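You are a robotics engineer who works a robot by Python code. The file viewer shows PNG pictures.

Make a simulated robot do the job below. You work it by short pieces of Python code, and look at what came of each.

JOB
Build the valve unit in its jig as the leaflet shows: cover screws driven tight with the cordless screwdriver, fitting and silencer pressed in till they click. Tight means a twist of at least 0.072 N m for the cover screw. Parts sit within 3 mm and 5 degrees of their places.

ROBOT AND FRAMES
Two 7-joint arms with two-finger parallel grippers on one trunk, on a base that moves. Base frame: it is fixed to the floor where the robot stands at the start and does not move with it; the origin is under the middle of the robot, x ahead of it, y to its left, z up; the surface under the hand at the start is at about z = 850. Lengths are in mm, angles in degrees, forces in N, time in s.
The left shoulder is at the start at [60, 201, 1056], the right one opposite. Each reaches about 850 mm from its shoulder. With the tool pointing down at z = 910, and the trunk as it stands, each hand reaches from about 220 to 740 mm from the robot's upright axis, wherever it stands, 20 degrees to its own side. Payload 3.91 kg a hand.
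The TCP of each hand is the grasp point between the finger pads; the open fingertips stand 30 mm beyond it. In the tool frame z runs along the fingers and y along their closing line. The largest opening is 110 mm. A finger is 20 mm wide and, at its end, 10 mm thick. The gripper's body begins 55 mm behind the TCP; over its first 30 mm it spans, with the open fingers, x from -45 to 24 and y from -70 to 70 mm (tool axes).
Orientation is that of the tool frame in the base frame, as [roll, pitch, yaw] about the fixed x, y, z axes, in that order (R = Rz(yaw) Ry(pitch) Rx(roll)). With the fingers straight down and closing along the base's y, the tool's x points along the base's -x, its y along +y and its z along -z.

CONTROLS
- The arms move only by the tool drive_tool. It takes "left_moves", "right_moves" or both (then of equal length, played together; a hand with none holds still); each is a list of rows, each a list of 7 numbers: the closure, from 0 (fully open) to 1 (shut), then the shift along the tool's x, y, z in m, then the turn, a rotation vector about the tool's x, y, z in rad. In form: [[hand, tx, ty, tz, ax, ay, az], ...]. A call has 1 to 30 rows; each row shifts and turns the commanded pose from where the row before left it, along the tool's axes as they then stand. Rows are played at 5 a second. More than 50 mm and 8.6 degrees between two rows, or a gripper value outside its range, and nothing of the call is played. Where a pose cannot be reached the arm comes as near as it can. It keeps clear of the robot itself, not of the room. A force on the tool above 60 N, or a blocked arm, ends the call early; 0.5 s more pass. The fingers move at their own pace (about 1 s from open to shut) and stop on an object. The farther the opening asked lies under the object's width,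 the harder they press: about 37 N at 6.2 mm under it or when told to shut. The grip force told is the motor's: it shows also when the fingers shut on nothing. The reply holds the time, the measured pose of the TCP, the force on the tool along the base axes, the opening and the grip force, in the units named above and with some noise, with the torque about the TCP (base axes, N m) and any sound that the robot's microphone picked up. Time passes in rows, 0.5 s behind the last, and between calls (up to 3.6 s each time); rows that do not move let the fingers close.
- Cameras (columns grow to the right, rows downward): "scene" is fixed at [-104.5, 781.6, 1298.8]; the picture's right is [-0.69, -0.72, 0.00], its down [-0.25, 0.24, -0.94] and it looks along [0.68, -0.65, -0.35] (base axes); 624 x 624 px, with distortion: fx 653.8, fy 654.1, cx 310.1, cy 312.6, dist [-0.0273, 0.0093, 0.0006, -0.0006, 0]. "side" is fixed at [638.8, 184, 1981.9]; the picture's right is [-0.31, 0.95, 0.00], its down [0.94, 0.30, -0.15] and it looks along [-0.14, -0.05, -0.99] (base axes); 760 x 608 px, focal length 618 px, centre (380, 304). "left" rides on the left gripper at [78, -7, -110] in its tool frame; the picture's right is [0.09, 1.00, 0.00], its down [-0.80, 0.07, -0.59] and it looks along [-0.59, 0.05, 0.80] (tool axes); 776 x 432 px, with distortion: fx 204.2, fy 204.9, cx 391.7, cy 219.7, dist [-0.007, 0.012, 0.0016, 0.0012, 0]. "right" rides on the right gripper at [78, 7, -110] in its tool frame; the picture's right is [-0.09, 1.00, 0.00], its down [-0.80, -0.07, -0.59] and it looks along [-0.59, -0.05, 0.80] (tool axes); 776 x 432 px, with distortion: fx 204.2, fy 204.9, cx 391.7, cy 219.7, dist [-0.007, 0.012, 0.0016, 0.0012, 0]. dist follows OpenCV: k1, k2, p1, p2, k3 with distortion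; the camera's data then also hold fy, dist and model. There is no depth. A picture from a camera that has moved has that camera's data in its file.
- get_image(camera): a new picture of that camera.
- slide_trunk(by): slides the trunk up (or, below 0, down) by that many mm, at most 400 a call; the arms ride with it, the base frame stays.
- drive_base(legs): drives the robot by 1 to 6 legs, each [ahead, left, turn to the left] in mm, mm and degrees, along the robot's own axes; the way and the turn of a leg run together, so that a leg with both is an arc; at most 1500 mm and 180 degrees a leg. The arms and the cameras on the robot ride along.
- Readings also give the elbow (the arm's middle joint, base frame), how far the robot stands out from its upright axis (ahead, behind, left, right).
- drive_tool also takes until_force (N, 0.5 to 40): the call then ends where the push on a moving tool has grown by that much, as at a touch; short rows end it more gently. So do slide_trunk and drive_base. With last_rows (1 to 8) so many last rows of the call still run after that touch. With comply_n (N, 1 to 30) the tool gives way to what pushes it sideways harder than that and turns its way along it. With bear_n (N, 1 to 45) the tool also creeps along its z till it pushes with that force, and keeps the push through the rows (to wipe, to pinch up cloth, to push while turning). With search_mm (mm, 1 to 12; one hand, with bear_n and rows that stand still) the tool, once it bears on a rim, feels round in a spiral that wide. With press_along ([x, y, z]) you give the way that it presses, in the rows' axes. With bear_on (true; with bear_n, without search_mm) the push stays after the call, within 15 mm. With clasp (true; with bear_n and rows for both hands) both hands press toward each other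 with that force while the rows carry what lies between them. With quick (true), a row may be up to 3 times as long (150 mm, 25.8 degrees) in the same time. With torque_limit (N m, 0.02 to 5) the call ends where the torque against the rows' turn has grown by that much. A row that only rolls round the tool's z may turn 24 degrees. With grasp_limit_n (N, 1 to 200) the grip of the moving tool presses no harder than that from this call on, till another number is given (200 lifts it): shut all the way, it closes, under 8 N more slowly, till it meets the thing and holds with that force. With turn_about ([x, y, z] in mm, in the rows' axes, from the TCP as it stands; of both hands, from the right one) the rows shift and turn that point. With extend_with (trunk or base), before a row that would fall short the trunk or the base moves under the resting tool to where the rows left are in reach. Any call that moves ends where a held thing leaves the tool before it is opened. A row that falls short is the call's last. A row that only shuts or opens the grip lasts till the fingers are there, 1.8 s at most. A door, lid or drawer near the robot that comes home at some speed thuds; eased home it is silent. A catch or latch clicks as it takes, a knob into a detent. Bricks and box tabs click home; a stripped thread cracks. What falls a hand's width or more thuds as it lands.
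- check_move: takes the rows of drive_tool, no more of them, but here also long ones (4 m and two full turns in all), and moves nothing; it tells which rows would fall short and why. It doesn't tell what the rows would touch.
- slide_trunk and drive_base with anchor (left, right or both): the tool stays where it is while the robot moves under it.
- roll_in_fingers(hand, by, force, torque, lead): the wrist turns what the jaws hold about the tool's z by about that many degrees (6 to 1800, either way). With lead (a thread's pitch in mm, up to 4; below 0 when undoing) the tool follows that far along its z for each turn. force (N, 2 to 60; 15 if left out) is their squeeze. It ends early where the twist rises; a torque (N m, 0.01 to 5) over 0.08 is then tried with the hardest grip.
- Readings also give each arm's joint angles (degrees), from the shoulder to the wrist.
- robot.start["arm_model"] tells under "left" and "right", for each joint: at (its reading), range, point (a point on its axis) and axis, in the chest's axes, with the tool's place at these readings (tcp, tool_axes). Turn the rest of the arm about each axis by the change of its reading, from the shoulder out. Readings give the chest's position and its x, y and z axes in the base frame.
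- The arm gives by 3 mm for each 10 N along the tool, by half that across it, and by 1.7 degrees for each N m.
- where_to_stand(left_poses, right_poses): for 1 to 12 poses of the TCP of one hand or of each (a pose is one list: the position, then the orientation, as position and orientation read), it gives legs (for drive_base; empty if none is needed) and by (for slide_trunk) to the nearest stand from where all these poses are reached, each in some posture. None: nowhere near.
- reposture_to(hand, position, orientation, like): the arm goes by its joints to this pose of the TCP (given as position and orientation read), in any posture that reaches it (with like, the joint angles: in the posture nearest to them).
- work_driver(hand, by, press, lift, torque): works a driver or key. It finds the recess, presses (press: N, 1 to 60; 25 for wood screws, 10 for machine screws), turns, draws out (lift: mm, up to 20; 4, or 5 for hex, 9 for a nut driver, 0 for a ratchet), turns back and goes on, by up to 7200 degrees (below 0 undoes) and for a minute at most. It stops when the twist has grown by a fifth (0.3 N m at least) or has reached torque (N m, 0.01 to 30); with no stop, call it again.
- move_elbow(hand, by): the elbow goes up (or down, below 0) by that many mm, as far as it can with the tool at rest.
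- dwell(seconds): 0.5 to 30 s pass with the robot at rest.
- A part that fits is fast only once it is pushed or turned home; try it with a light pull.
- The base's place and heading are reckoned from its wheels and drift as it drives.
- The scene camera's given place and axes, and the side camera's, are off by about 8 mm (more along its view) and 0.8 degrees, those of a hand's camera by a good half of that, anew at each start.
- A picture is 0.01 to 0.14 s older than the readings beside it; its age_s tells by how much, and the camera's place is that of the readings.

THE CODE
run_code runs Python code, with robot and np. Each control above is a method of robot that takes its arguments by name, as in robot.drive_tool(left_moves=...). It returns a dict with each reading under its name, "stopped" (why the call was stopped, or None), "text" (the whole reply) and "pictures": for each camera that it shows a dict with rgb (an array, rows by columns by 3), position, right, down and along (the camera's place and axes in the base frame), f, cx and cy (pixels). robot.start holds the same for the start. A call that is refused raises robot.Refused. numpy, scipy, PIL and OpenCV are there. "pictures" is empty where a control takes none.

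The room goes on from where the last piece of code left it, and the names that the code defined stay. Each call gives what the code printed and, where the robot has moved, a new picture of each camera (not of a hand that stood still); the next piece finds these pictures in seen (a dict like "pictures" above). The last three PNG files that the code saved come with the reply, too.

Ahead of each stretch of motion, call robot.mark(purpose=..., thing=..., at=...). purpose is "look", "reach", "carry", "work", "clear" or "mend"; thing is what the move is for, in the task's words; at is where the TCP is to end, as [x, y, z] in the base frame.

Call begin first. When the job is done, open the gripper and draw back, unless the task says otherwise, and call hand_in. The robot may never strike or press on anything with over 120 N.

Request:
begin()

```text
The code runs in /workdir/runs/start0.
clock: 0.0
left_position: [363.3, 257.5, 1173.8]
left_orientation: [-180.0, 0.0, 180.0]
left_force: [0.8, -0.2, -0.7]
left_torque: [0.01, -0.01, -0.01]
left_grip_width: 110.0
left_finger_force: 0.1
left_joint angles: [-10.5, -0.7, 0.4, 93.4, -19.7, 91.1, 11.1]
left_elbow: [54.4, 319.1, 1371.5]
right_position: [434.4, -101.1, 1147.3]
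right_orientation: [179.9, 0.0, 179.9]
right_force: [-0.9, 0.2, 0.3]
right_torque: [-0.04, -0.01, 0.02]
right_grip_width: 110.0
right_finger_force: 0.1
right_joint angles: [-50.9, 22.8, -32.3, 83.2, -6.9, 84.3, 21.1]
right_elbow: [144.6, -214.4, 1383.9]
trunk travel left (down, up): [-500.0, 90.0]
robot x, y, heading: [-1.9, -2.7, 0.4]
stands out: [482.0, 287.0, 386.0, 298.0]
chest position: [2.0, 1.0, 1057.0]
chest axes: [[1.0, 0.0, -0.0013], [0.0, 1.0, -0.0005], [0.0013, 0.0005, 1.0]]
at 0 s; pictures: scene, right, left, side
```

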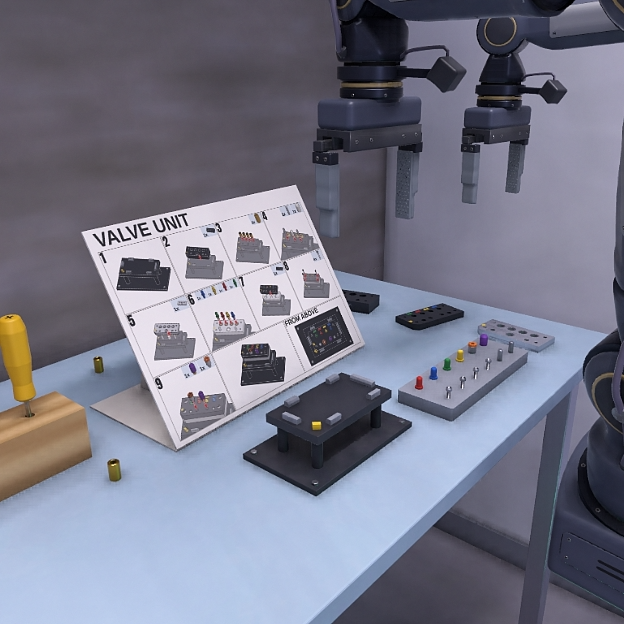

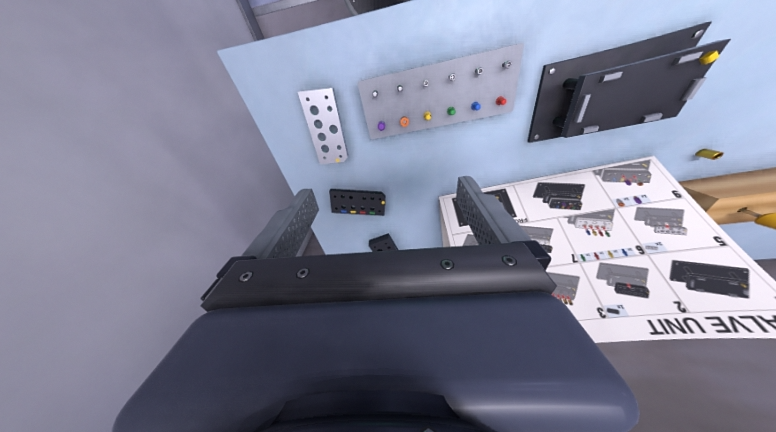

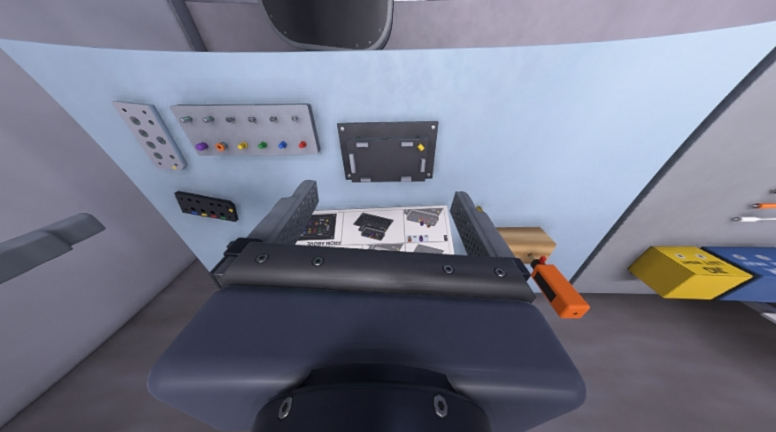

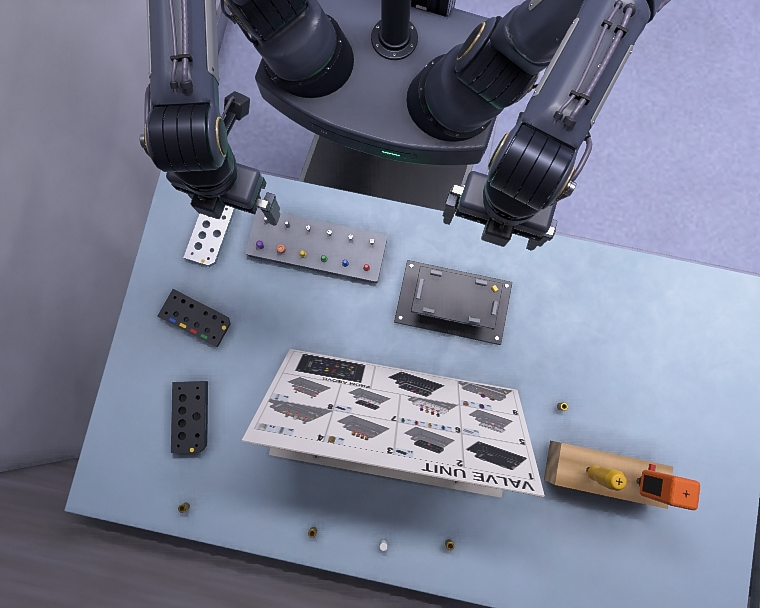

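```python
import cv2, os
from PIL import Image
print(robot.start.keys())
P=robot.start['pictures']
for k,v in P.items():
    print(k,{a:(b if a!='rgb' else b.shape) for a,b in v.items()})
print(robot.start['arm_model'])
def crop(rgb,x0,y0,x1,y1,s,name,rot=0):
    im=cv2.resize(rgb[y0:y1,x0:x1],None,fx=s,fy=s,interpolation=cv2.INTER_CUBIC)
    if rot: im=np.rot90(im,rot)
    Image.fromarray(np.ascontiguousarray(im)).save(name)
crop(P['scene']['rgb'],70,175,380,455,4,'a.png')
crop(P['side']['rgb'],230,335,560,505,4,'b.png',2)
crop(P['right']['rgb'],430,140,776,350,4,'c.png',2)
```

```text
dict_keys(['stopped', 'text', 'clock', 'left_position', 'left_orientation', 'left_force', 'left_torque', 'left_grip_width', 'left_finger_force', 'left_joint angles', 'left_elbow', 'right_position', 'right_orientation', 'right_force', 'right_torque', 'right_grip_width', 'right_finger_force', 'right_joint angles', 'right_elbow', 'trunk travel left (down, up)', 'robot x, y, heading', 'stands out', 'chest position', 'chest axes', 'pictures', 'arm_model'])
scene {'position': array([-104.5,  781.6, 1298.8]), 'right': array([-0.6915, -0.7223,  0.    ]), 'down': array([-0.2537,  0.2429, -0.9363]), 'along': array([ 0.6763, -0.6475, -0.3513]), 'f': 653.8, 'cx': 310.1, 'cy': 312.6, 'fy': 654.1, 'dist': array([-0.0273,  0.0093,  0.0006, -0.0006,  0.    ]), 'model': 'radial', 'age_s': 0.048, 'rgb': (624, 624, 3)}
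right {'position': array([ 355.7,  -92.1, 1256.7]), 'right': array([ 0.0885,  0.9961, -0.0013]), 'down': array([ 0.8021, -0.0706,  0.593 ]), 'along': array([ 0.5906, -0.0535, -0.8052]), 'f': 204.2, 'cx': 391.7, 'cy': 219.7, 'fy': 204.9, 'dist': array([-0.007 ,  0.012 ,  0.0016,  0.0012,  0.    ]), 'model': 'radial', 'age_s': 0.025, 'rgb': (432, 776, 3)}
left {'position': array([ 285.2,  250. , 1284.2]), 'right': array([-0.0879,  0.9961, -0.0014]), 'down': array([0.8011, 0.0716, 0.5942]), 'along': array([ 0.5919,  0.0511, -0.8043]), 'f': 204.2, 'cx': 391.7, 'cy': 219.7, 'fy': 204.9, 'dist': array([-0.007 ,  0.012 ,  0.0016,  0.0012,  0.    ]), 'model': 'radial', 'age_s': 0.051, 'rgb': (432, 776, 3)}
side {'position': array([ 638.8,  184. , 1981.9]), 'right': array([-0.306,  0.952,  0.   ]), 'down': array([ 0.941 ,  0.3025, -0.1519]), 'along': array([-0.1446, -0.0465, -0.9884]), 'f': 617.8, 'cx': 380.0, 'cy': 304.0, 'age_s': 0.043, 'rgb': (608, 760, 3)}
{'left': {'at': [-10.45, -0.74, 0.43, 93.41, -19.67, 91.13, 11.15], 'range': [[-129.0, 129.0], [-84.0, 118.0], [-147.0, 147.0], [2.0, 152.0], [-164.0, 164.0], [-115.0, 115.0], [-172.0, 172.0]], 'point': [[58.8, 145.8, -150.8], [58.6, 200.9, 0.4], [57.2, 235.9, 95.6], [53.9, 317.4, 317.7], [151.9, 298.1, 319.9], [360.0, 257.1, 324.5], [360.1, 257.1, 254.5]], 'axis': [[-0.0012, 0.3425, 0.9395], [0.1818, 0.9239, -0.3366], [0.0139, -0.3446, -0.9387], [0.1893, 0.9227, -0.336], [-0.9809, 0.1932, -0.022], [0.1932, 0.9812, 0.0006], [-0.0024, -0.0002, 1.0]], 'slides': [False, False, False, False, False, False, False], 'tcp': [360.4, 257.2, 119.5], 'tool_axes': [[-1.0, -0.0001, -0.0024], [-0.0001, 1.0, 0.0002], [0.0024, 0.0002, -1.0]]}, 'right': {'at': [-50.9, 22.8, -32.27, 83.2, -6.9, 84.26, 21.08], 'range': [[-129.0, 129.0], [-84.0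, 118.0], [-147.0, 147.0], [2.0, 152.0], [-164.0, 164.0], [-115.0, 115.0], [-172.0, 172.0]], 'point': [[58.8, -146.6, -151.0], [58.6, -201.9, 0.2], [83.3, -205.3, 98.5], [140.8, -213.4, 327.9], [233.5, -177.7, 318.1], [430.5, -101.8, 297.3], [430.6, -101.7, 227.3]], 'axis': [[0.0012, 0.3433, -0.9392], [-0.7764, 0.5923, 0.2155], [0.2431, -0.034, 0.9694], [-0.3459, 0.9306, 0.1194], [0.9287, 0.3578, -0.0981], [-0.3595, 0.9331, -0.0001], [0.0018, 0.0005, -1.0]], 'slides': [False, False, False, False, False, False, False], 'tcp': [430.9, -101.7, 92.3], 'tool_axes': [[-1.0, 0.0001, -0.0018], [0.0001, 1.0, 0.0005], [0.0018, 0.0005, -1.0]]}}
at 0 s; pictures: a.png, b.png, c.png
```

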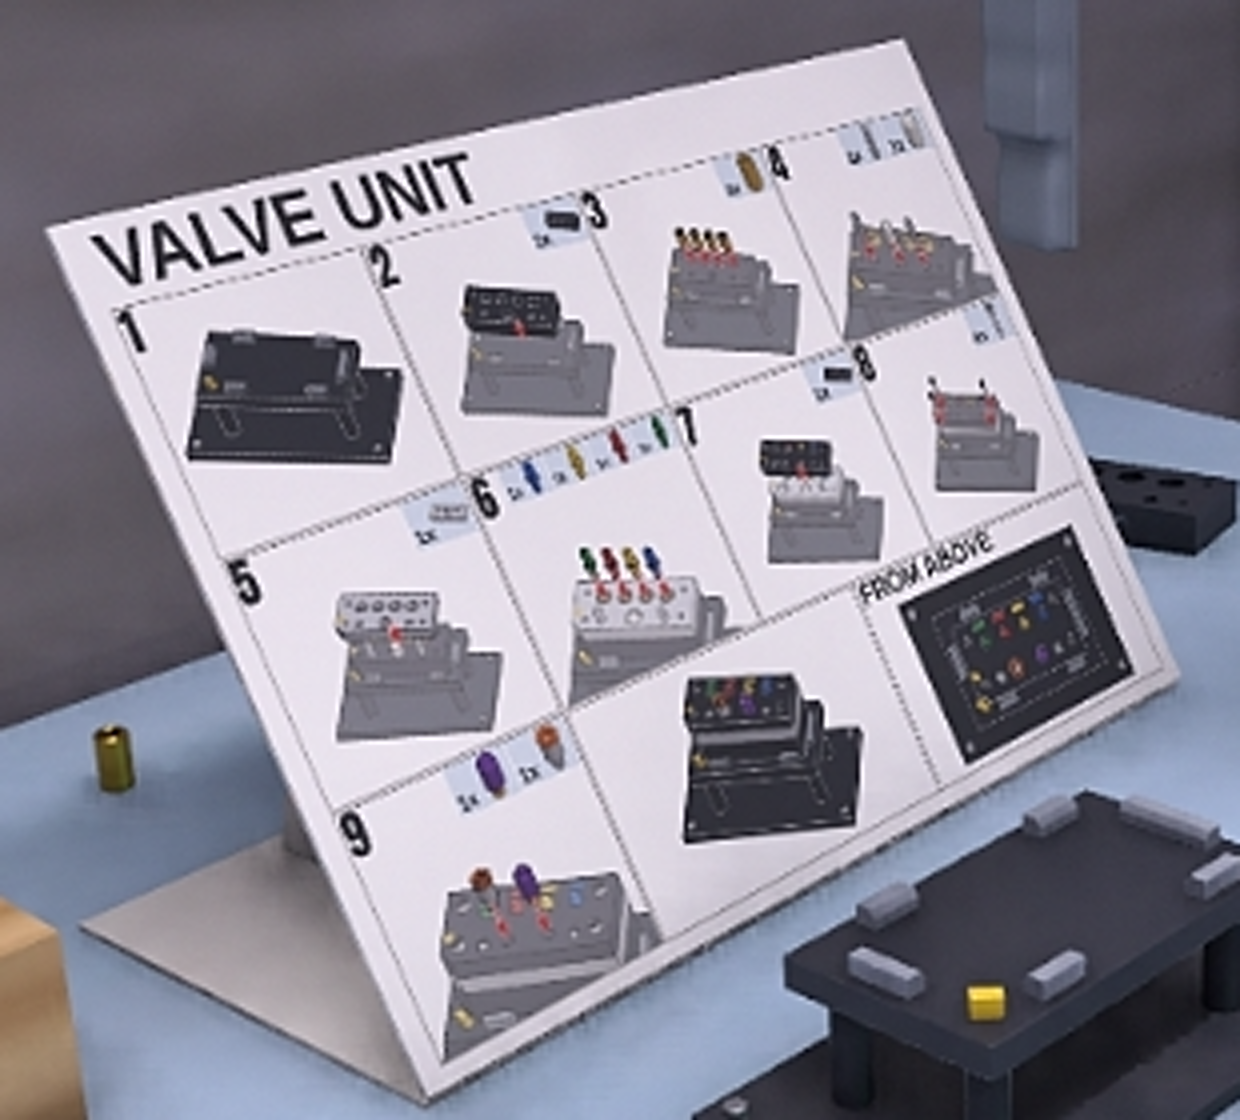

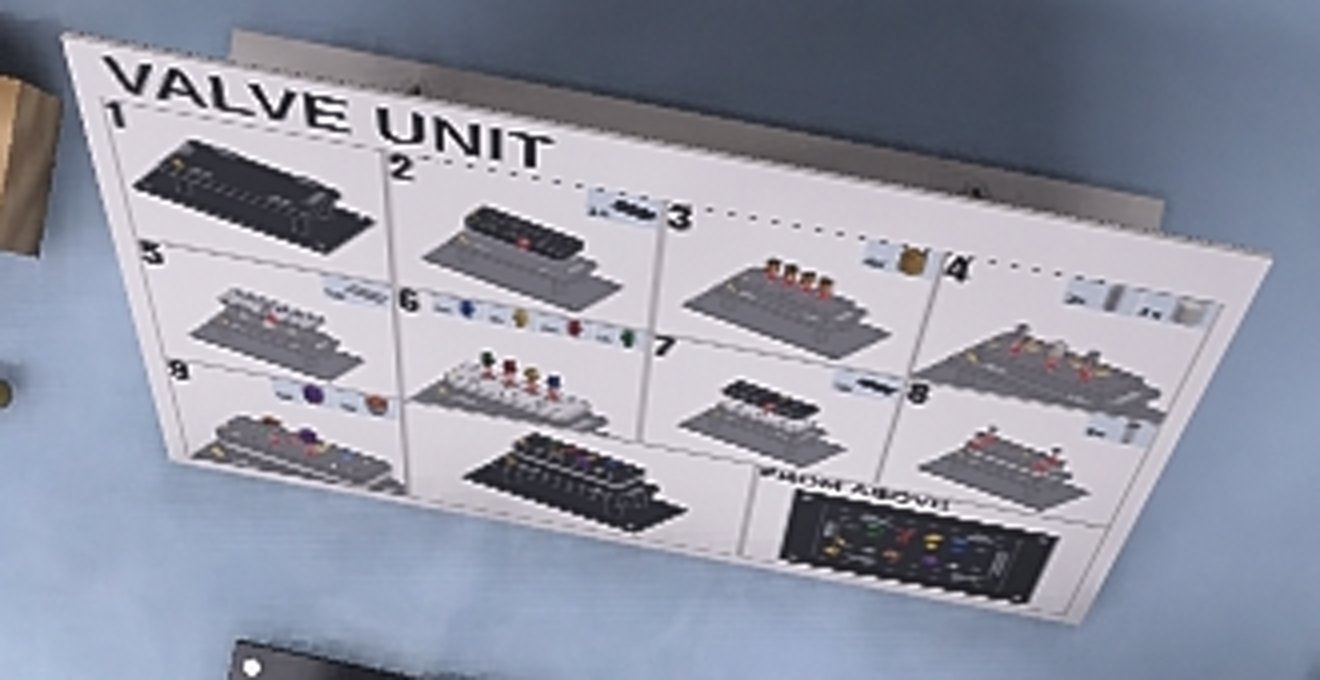

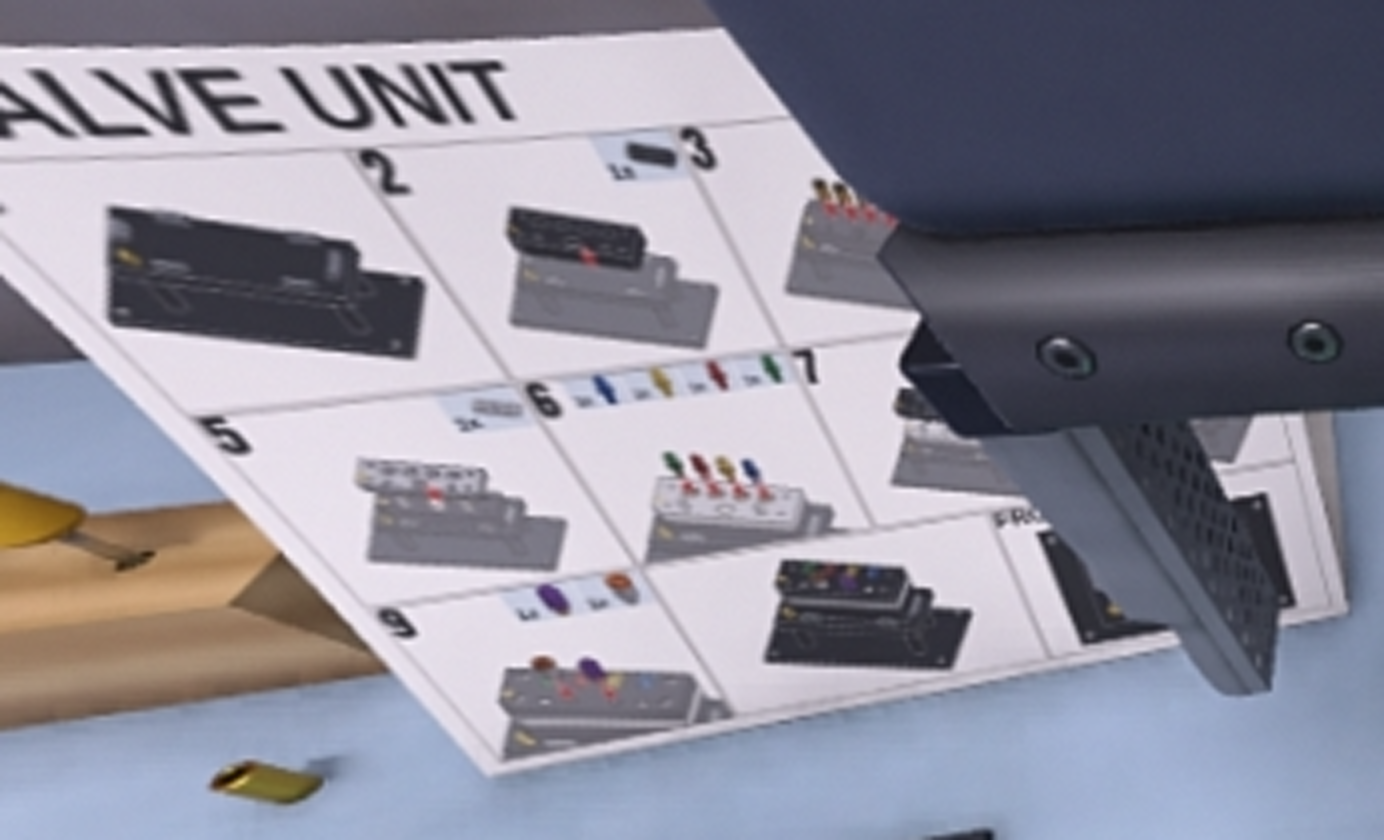

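```python
def grab(cam,n=6):
    ims=[]
    for i in range(n):
        r=robot.get_image(camera=cam)
        p=r['pictures'][cam]
        ims.append(p['rgb'].astype(np.float32))
    p=dict(p); p['rgb']=np.clip(np.mean(ims,0)+.5,0,255).astype(np.uint8)
    return p
S0={c:grab(c,10) for c in ['scene','side','left','right']}
print(robot.get_image(camera='side')['text'])
src=np.float32([[81.5,232],[296,185],[367,344],[177,449]])
W,H=1500,1050
M=cv2.getPerspectiveTransform(src,np.float32([[0,0],[W,0],[W,H],[0,H]]))
Image.fromarray(cv2.warpPerspective(S0['scene']['rgb'],M,(W,H),flags=cv2.INTER_LANCZOS4)).save('a.png')
crop(S0['side']['rgb'],140,180,420,480,4,'b.png')
crop(S0['scene']['rgb'],320,270,580,440,5,'c.png')
```

```text
taken
at 0 s; pictures: a.png, b.png, c.png
```

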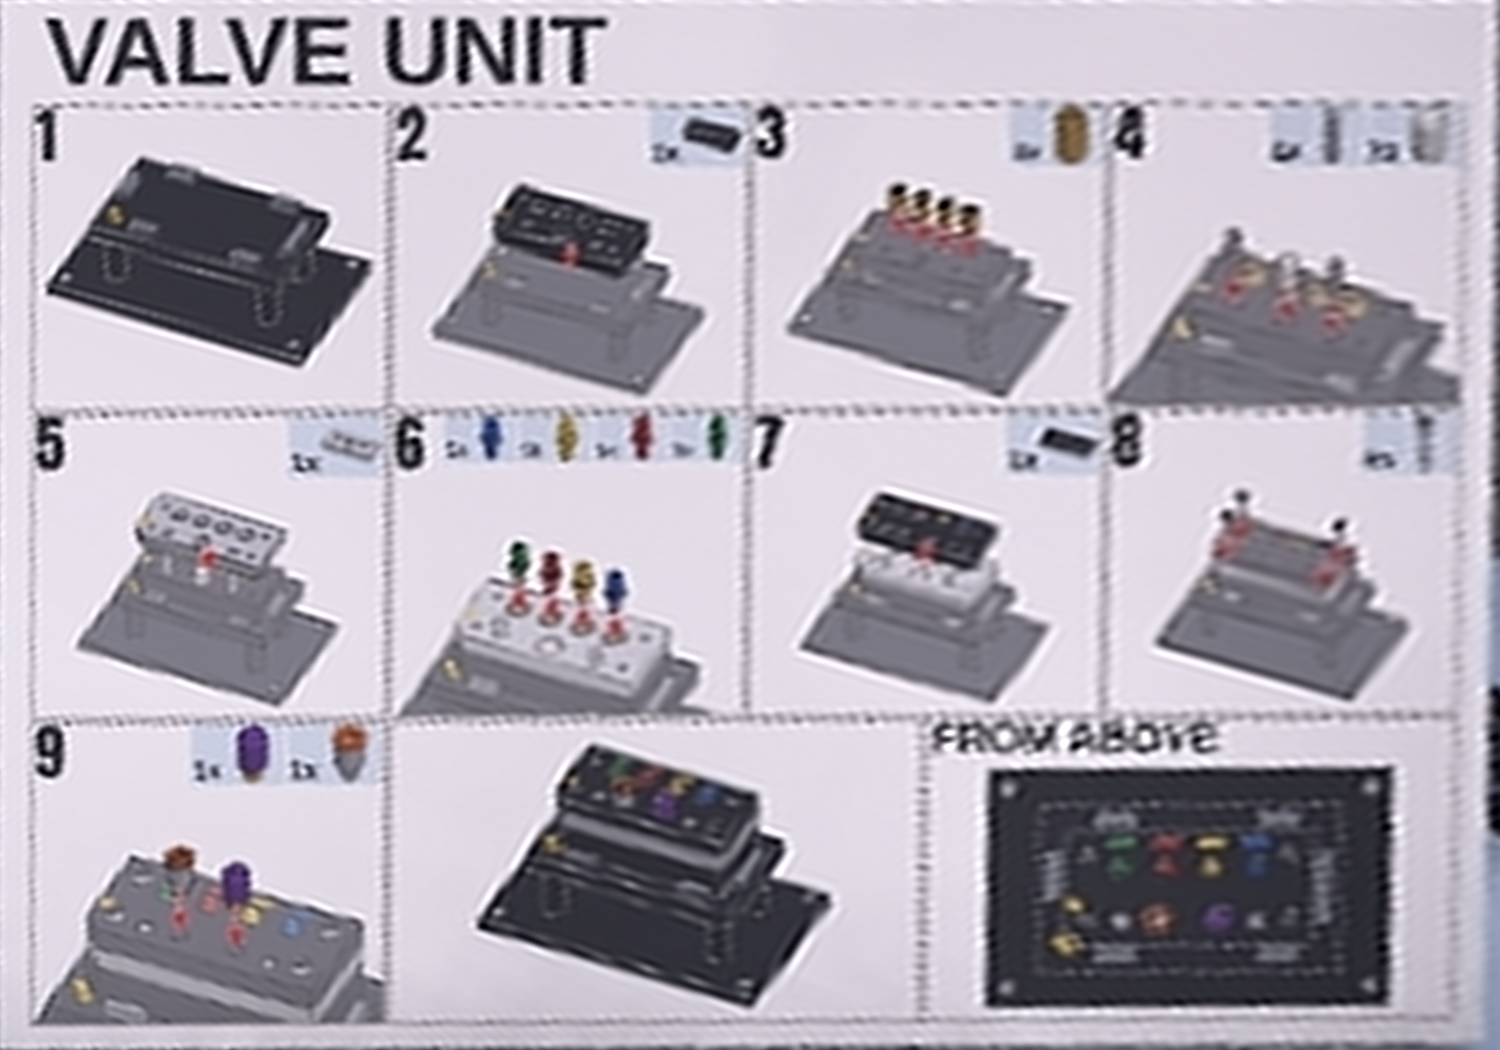

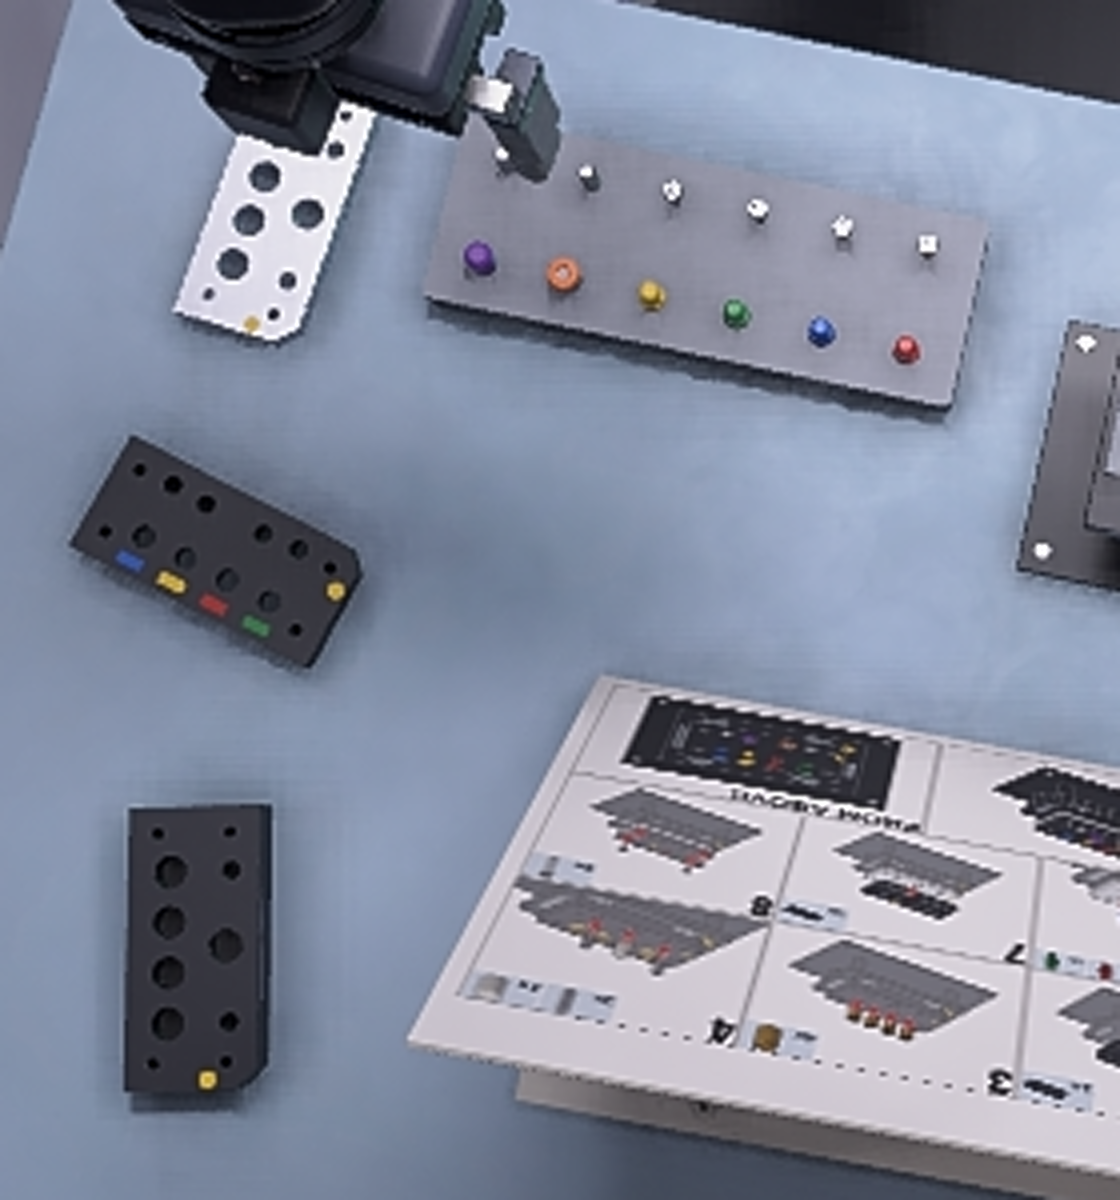

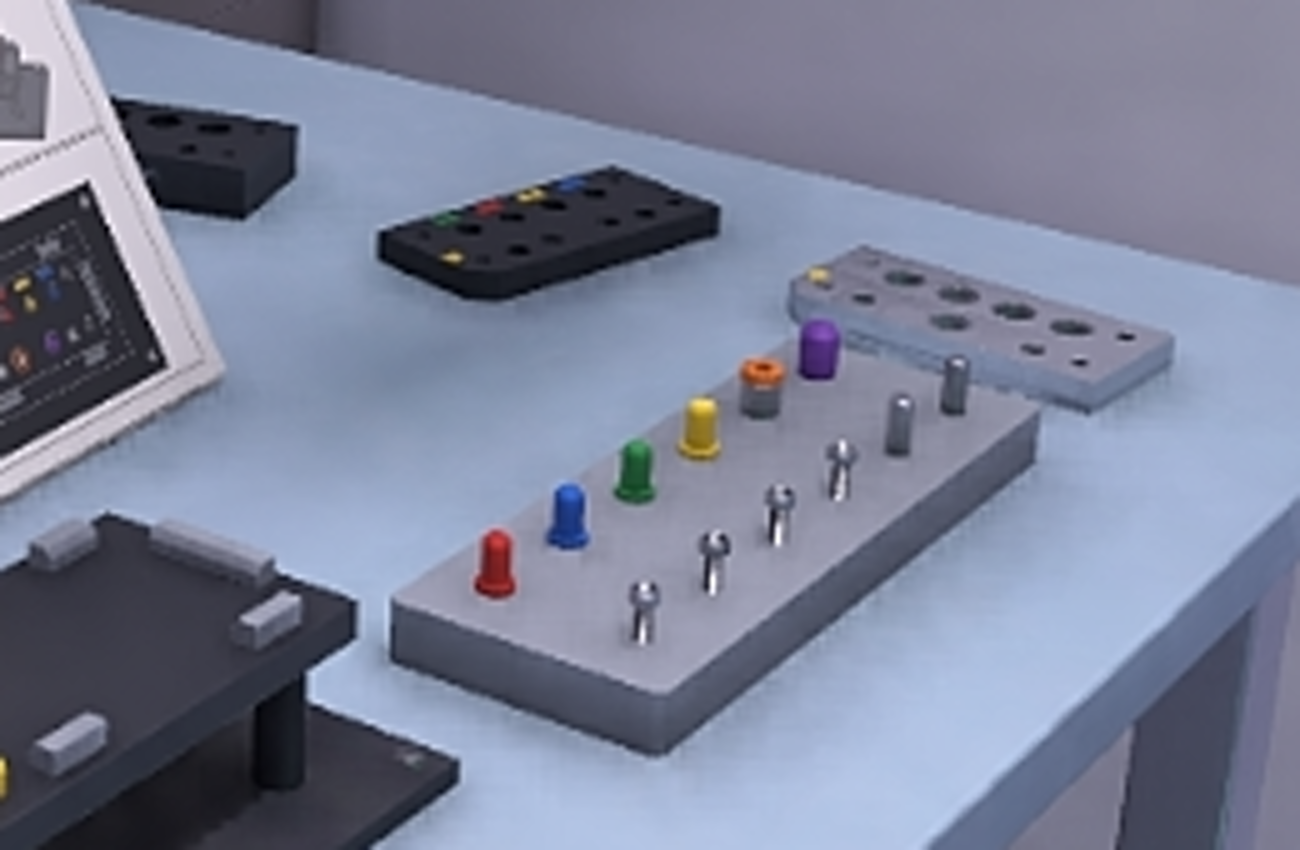

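```python
crop(S0['side']['rgb'],520,380,740,560,6,'a.png')
crop(S0['left']['rgb'],440,170,640,340,6,'b.png')
crop(S0['scene']['rgb'],0,300,160,520,5,'c.png')
```

```text
at 0 s; pictures: a.png, b.png, c.png
```

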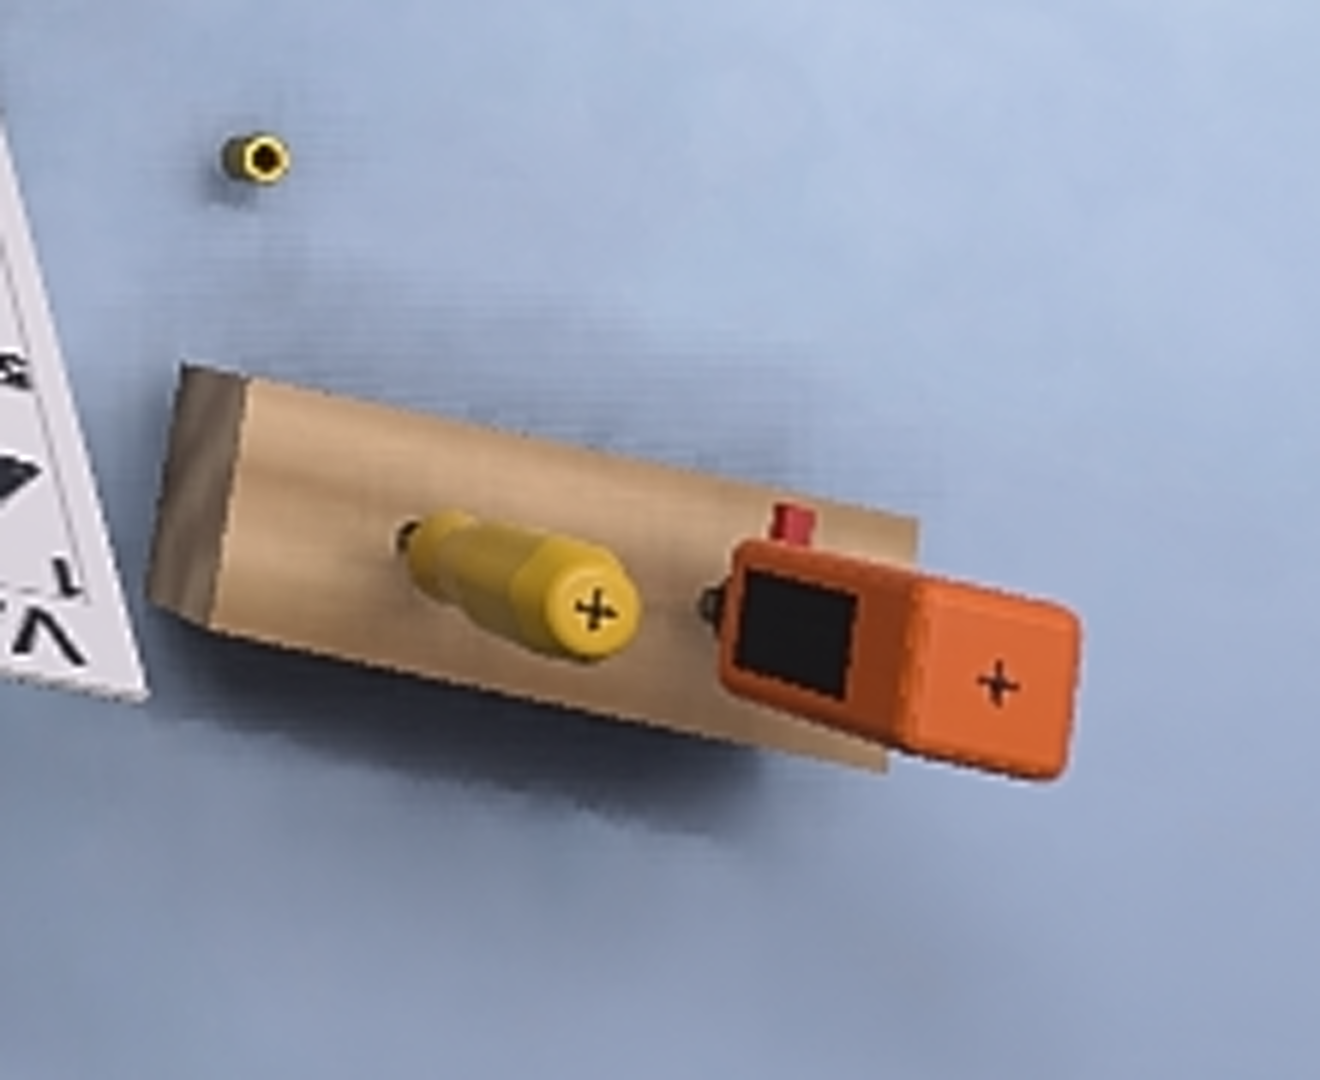

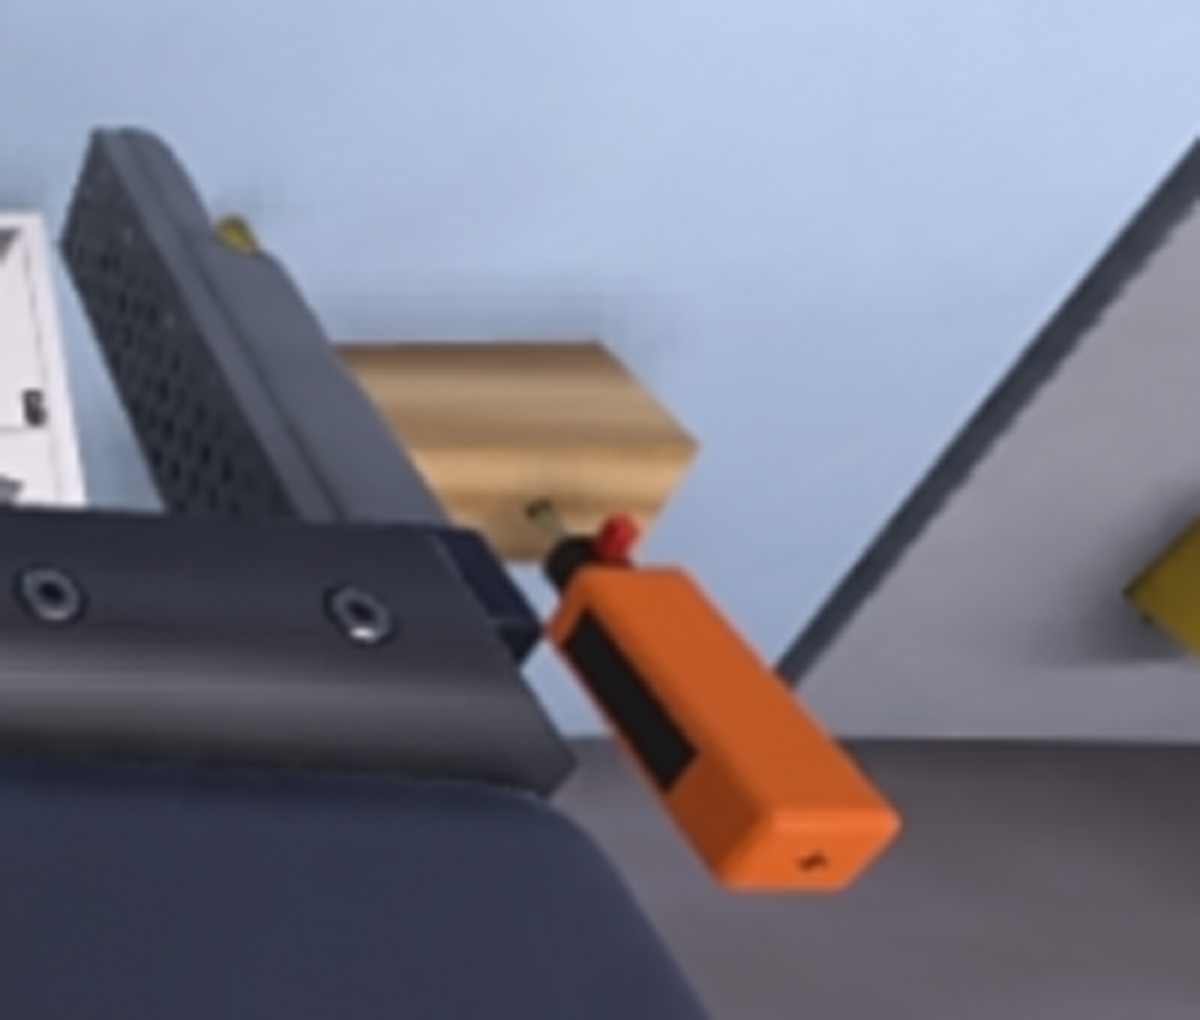

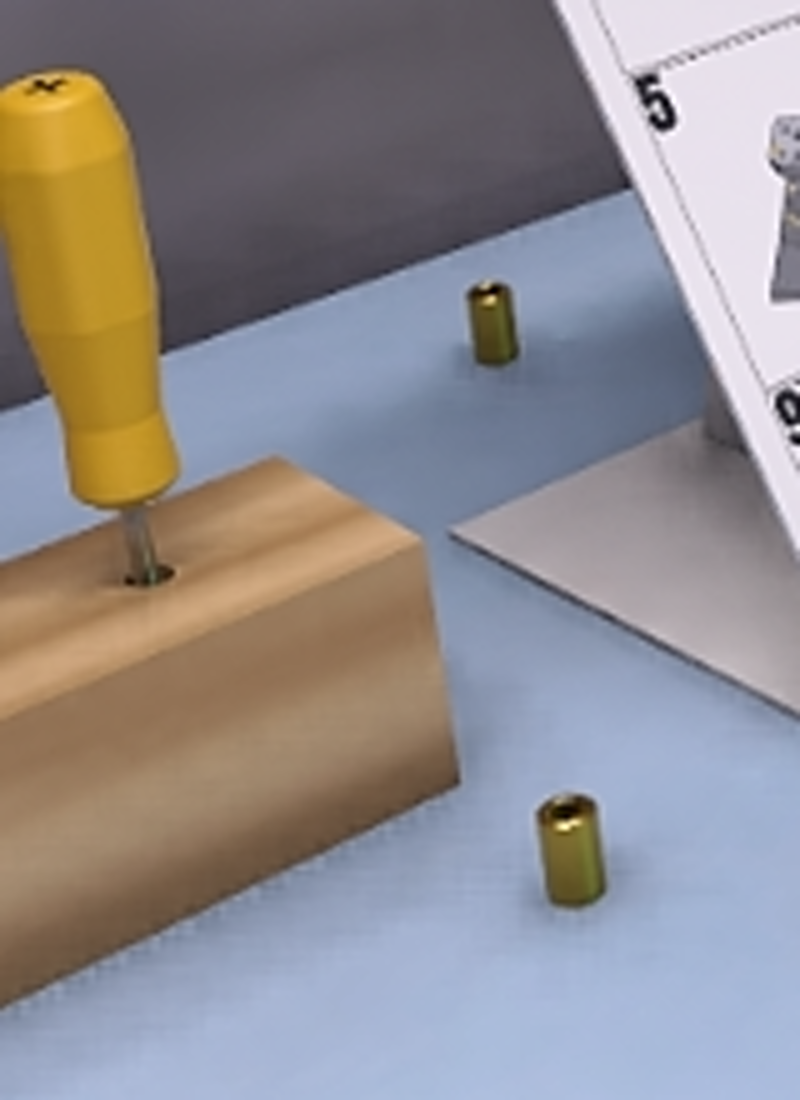

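```python
crop(S0['side']['rgb'],150,470,490,580,4,'a.png')
crop(S0['side']['rgb'],385,250,525,355,9,'b.png')
crop(S0['scene']['rgb'],235,360,425,505,7,'c.png')
```

```text
at 0 s; pictures: a.png, b.png, c.png
```

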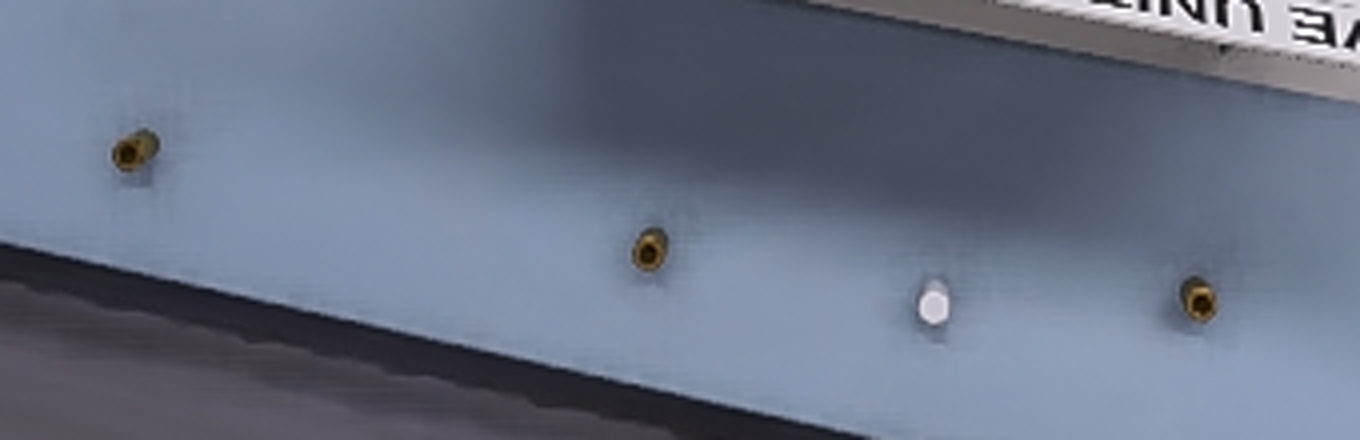

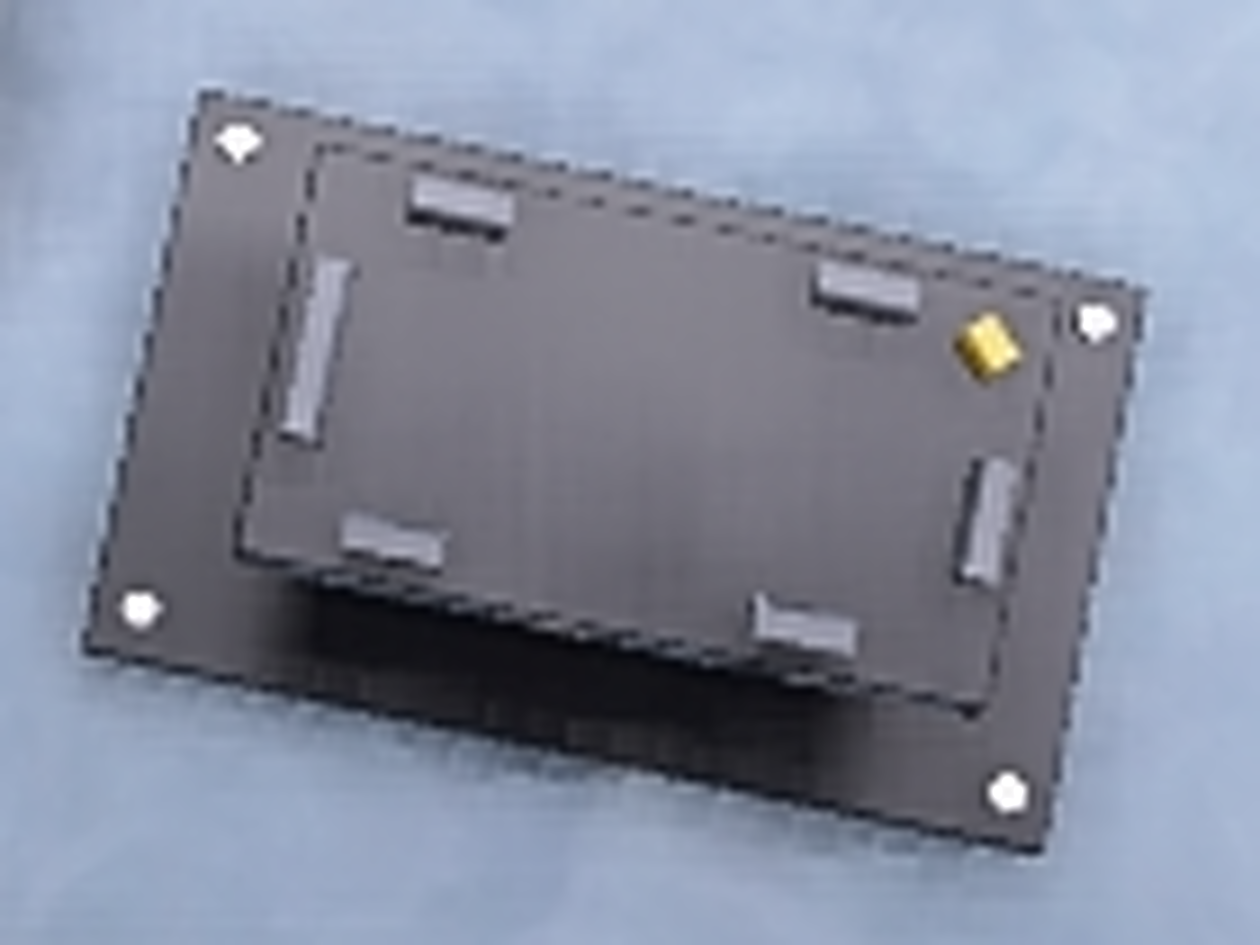

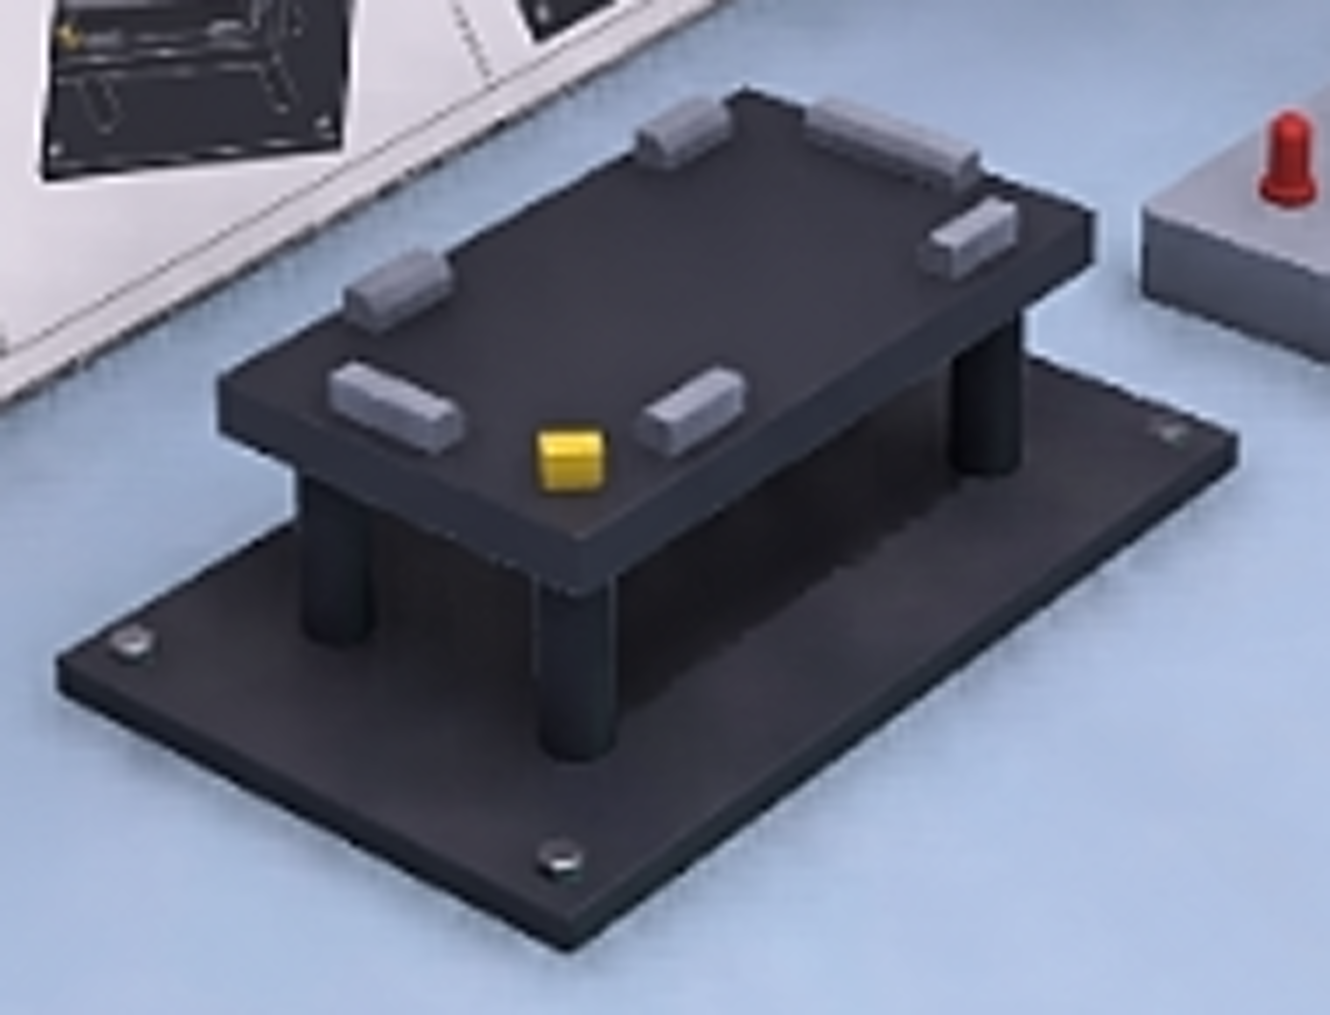

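```python
from scipy.spatial.transform import Rotation as Rot
from scipy.optimize import least_squares
np.set_printoptions(precision=2,suppress=True,linewidth=160)
def camR(c):
    R=np.array([c['right'],c['down'],c['along']],float).T
    u,s,vt=np.linalg.svd(R); return u@vt
def Kd(c):
    K=np.array([[c['f'],0,c['cx']],[0,c.get('fy',c['f']),c['cy']],[0,0,1.]])
    return K,np.array(c.get('dist',np.zeros(5)),float)
def proj(c,X):
    X=np.atleast_2d(np.array(X,float)); K,d=Kd(c)
    p=(X-c['position'])@camR(c)
    x=p[:,0]/p[:,2]; y=p[:,1]/p[:,2]; r2=x*x+y*y
    rad=1+d[0]*r2+d[1]*r2**2+d[4]*r2**3
    xd=x*rad+2*d[2]*x*y+d[3]*(r2+2*x*x); yd=y*rad+d[2]*(r2+2*y*y)+2*d[3]*x*y
    return np.c_[K[0,0]*xd+K[0,2],K[1,1]*yd+K[1,2]]
def ray(c,uv):
    K,d=Kd(c)
    n=cv2.undistortPointsIter(np.array(uv,float).reshape(-1,1,2),K,d,None,None,(cv2.TERM_CRITERIA_COUNT|cv2.TERM_CRITERIA_EPS,100,1e-10)).reshape(-1,2)
    v=np.c_[n,np.ones(len(n))]@camR(c).T
    return v/np.linalg.norm(v,axis=1,keepdims=True)
def onz(c,uv,z):
    v=ray(c,uv); t=(z-c['position'][2])/v[:,2]
    return np.squeeze(c['position']+v*t[:,None])
def tri(obs):
    A=np.zeros((3,3)); b=np.zeros(3)
    for c,uv in obs:
        v=ray(c,uv)[0]; M=np.eye(3)-np.outer(v,v); A+=M; b+=M@c['position']
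    X=np.linalg.solve(A,b)
    return X,[np.round(proj(c,X)[0]-uv,1) for c,uv in obs]
sd=S0['side']; sc=S0['scene']
for n,uv,z in [('sl1',(182,508.5),872),('sl2',(312,533),872),('filt',(383.5,546.5),872),('sl3',(450,545.5),872),('sl4',(564,406.5),872),
 ('body',(189,417),872),('cover',(194,318),860),('plate',(209,235),860),('jig',(456,298),905),('drv',(686,494),1060),('hand',(619,481),1030),
 ('tab1',(65,512),850),('tab2',(163,172),850),('tab3',(759,275),850),('tab4',(745,607),850),('tab5',(490,607),850),
 ('lf bl',(519,390),852),('lf br',(291,349),852),('lf tl',(544,496),1070),('lf tr',(242,440),1070),('foot',(270,456),852),('foot',(502,497),852),
 ('red',(366.5,267),885),('sil',(259.7,244.5),885),('scr1',(372,241),885),('pin',(265,220),885)]:
    print(n,onz(sd,uv,z))
print(tri([(sd,(544,496)),(sc,(81.5,232))]))
print(tri([(sd,(242,440)),(sc,(296,185))]))
print(tri([(sd,(519,390)),(sc,(177,449))]))
print(tri([(sd,(291,349)),(sc,(367,344))]))
print(tri([(sd,(686,494)),(S0['left'],(575.3,313.2))]))
print(tri([(sd,(619,481.5)),(sc,(9,317))]))
print(tri([(sd,(494.6,288.5)),(sc,(316.5,423))]))
```

```text
sl1 [921.92 -84.73 872.  ]
sl2 [891.52 142.4  872.  ]
filt [874.98 266.21 872.  ]
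sl3 [838.53 374.27 872.  ]
sl4 [551.6  498.52 872.  ]
body [ 772.18 -127.83  872.  ]
cover [ 603.57 -185.04  860.  ]
plate [ 448.25 -213.03  860.  ]
jig [429.96 257.86 905.  ]
drv [ 632.75  645.41 1060.  ]
hand [ 644.89  560.79 1030.  ]
tab1 [ 996.2  -284.28  850.  ]
tab2 [ 356.8  -343.52  850.  ]
tab3 [204.49 787.68 850.  ]
tab4 [783.73 891.45 850.  ]
tab5 [918.25 472.98 850.  ]
lf bl [546.5  418.83 852.  ]
lf br [602.65   1.3  852.  ]
lf tl [ 697.44  448.37 1070.  ]
lf tr [ 755.61   12.15 1070.  ]
foot [794.55  28.05 852.  ]
foot [735.8  441.43 852.  ]
red [421.2   88.33 885.  ]
sil [ 440.95 -110.01  885.  ]
scr1 [372.05  82.91 885.  ]
pin [ 394.45 -116.18  885.  ]
(array([ 692.29,  432.62, 1103.86]), [array([-3.6, -3.5]), array([-5.2, -1. ])])
(array([ 745.61,   12.93, 1106.38]), [array([-2.8, -5.1]), array([-4.6,  0.3])])
(array([540.5 , 413.  , 842.29]), [array([-3.3, -4.1]), array([-7.4, -0.2])])
(array([593.89,  -8.39, 844.55]), [array([-2.8, -5.8]), array([-6.8,  0.7])])
(array([ 633.8 ,  638.89, 1069.98]), [array([-1.2,  0.3]), array([1.2, 0.1])])
(array([ 643.09,  553.48, 1033.14]), [array([-3.7, -3. ]), array([-5.9, -1.1])])
(array([386.73, 312.17, 903.52]), [array([-2.4, -4. ]), array([-6.9,  0.5])])
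at 0 s; pictures: none, as the robot has not moved
```

```python
crop(S0['side']['rgb'],130,0,680,270,2.5,'a.png')
crop(S0['scene']['rgb'],400,250,624,624,3,'b.png')
crop(S0['left']['rgb'],0,0,776,330,2,'c.png')
for h,p in [('right',[915,-92,890]),('right',[885,135,890]),('left',[885,135,890]),('left',[868,260,890]),('left',[832,368,890]),('right',[765,-135,890]),('left',[632,640,1030])]:
    r=robot.where_to_stand(**{h+'_poses':[p+[180,0,180]]})
    print(h,p,r['text'])
```

```text
right [915, -92, 890] legs: [[225.0, 0.0, 0.0], [0.0, 0.0, 60.0]]
by: -100.0
right [885, 135, 890] legs: [[225.0, 225.0, 0.0], [0.0, 0.0, 30.0]]
by: -100.0
left [885, 135, 890] legs: [[225.0, 0.0, 0.0], [0.0, 0.0, -30.0]]
by: -100.0
left [868, 260, 890] legs: [[225.0, 75.0, 0.0], [0.0, 0.0, -30.0]]
by: -100.0
left [832, 368, 890] legs: [[225.0, 150.0, 0.0], [0.0, 0.0, -15.0]]
by: -100.0
right [765, -135, 890] legs: [[225.0, 0.0, 0.0]]
by: -100.0
left [632, 640, 1030] legs: [[225.0, 225.0, 0.0]]
by: -100.0
at 0 s; pictures: scene, side, a.png, b.png, c.png
```

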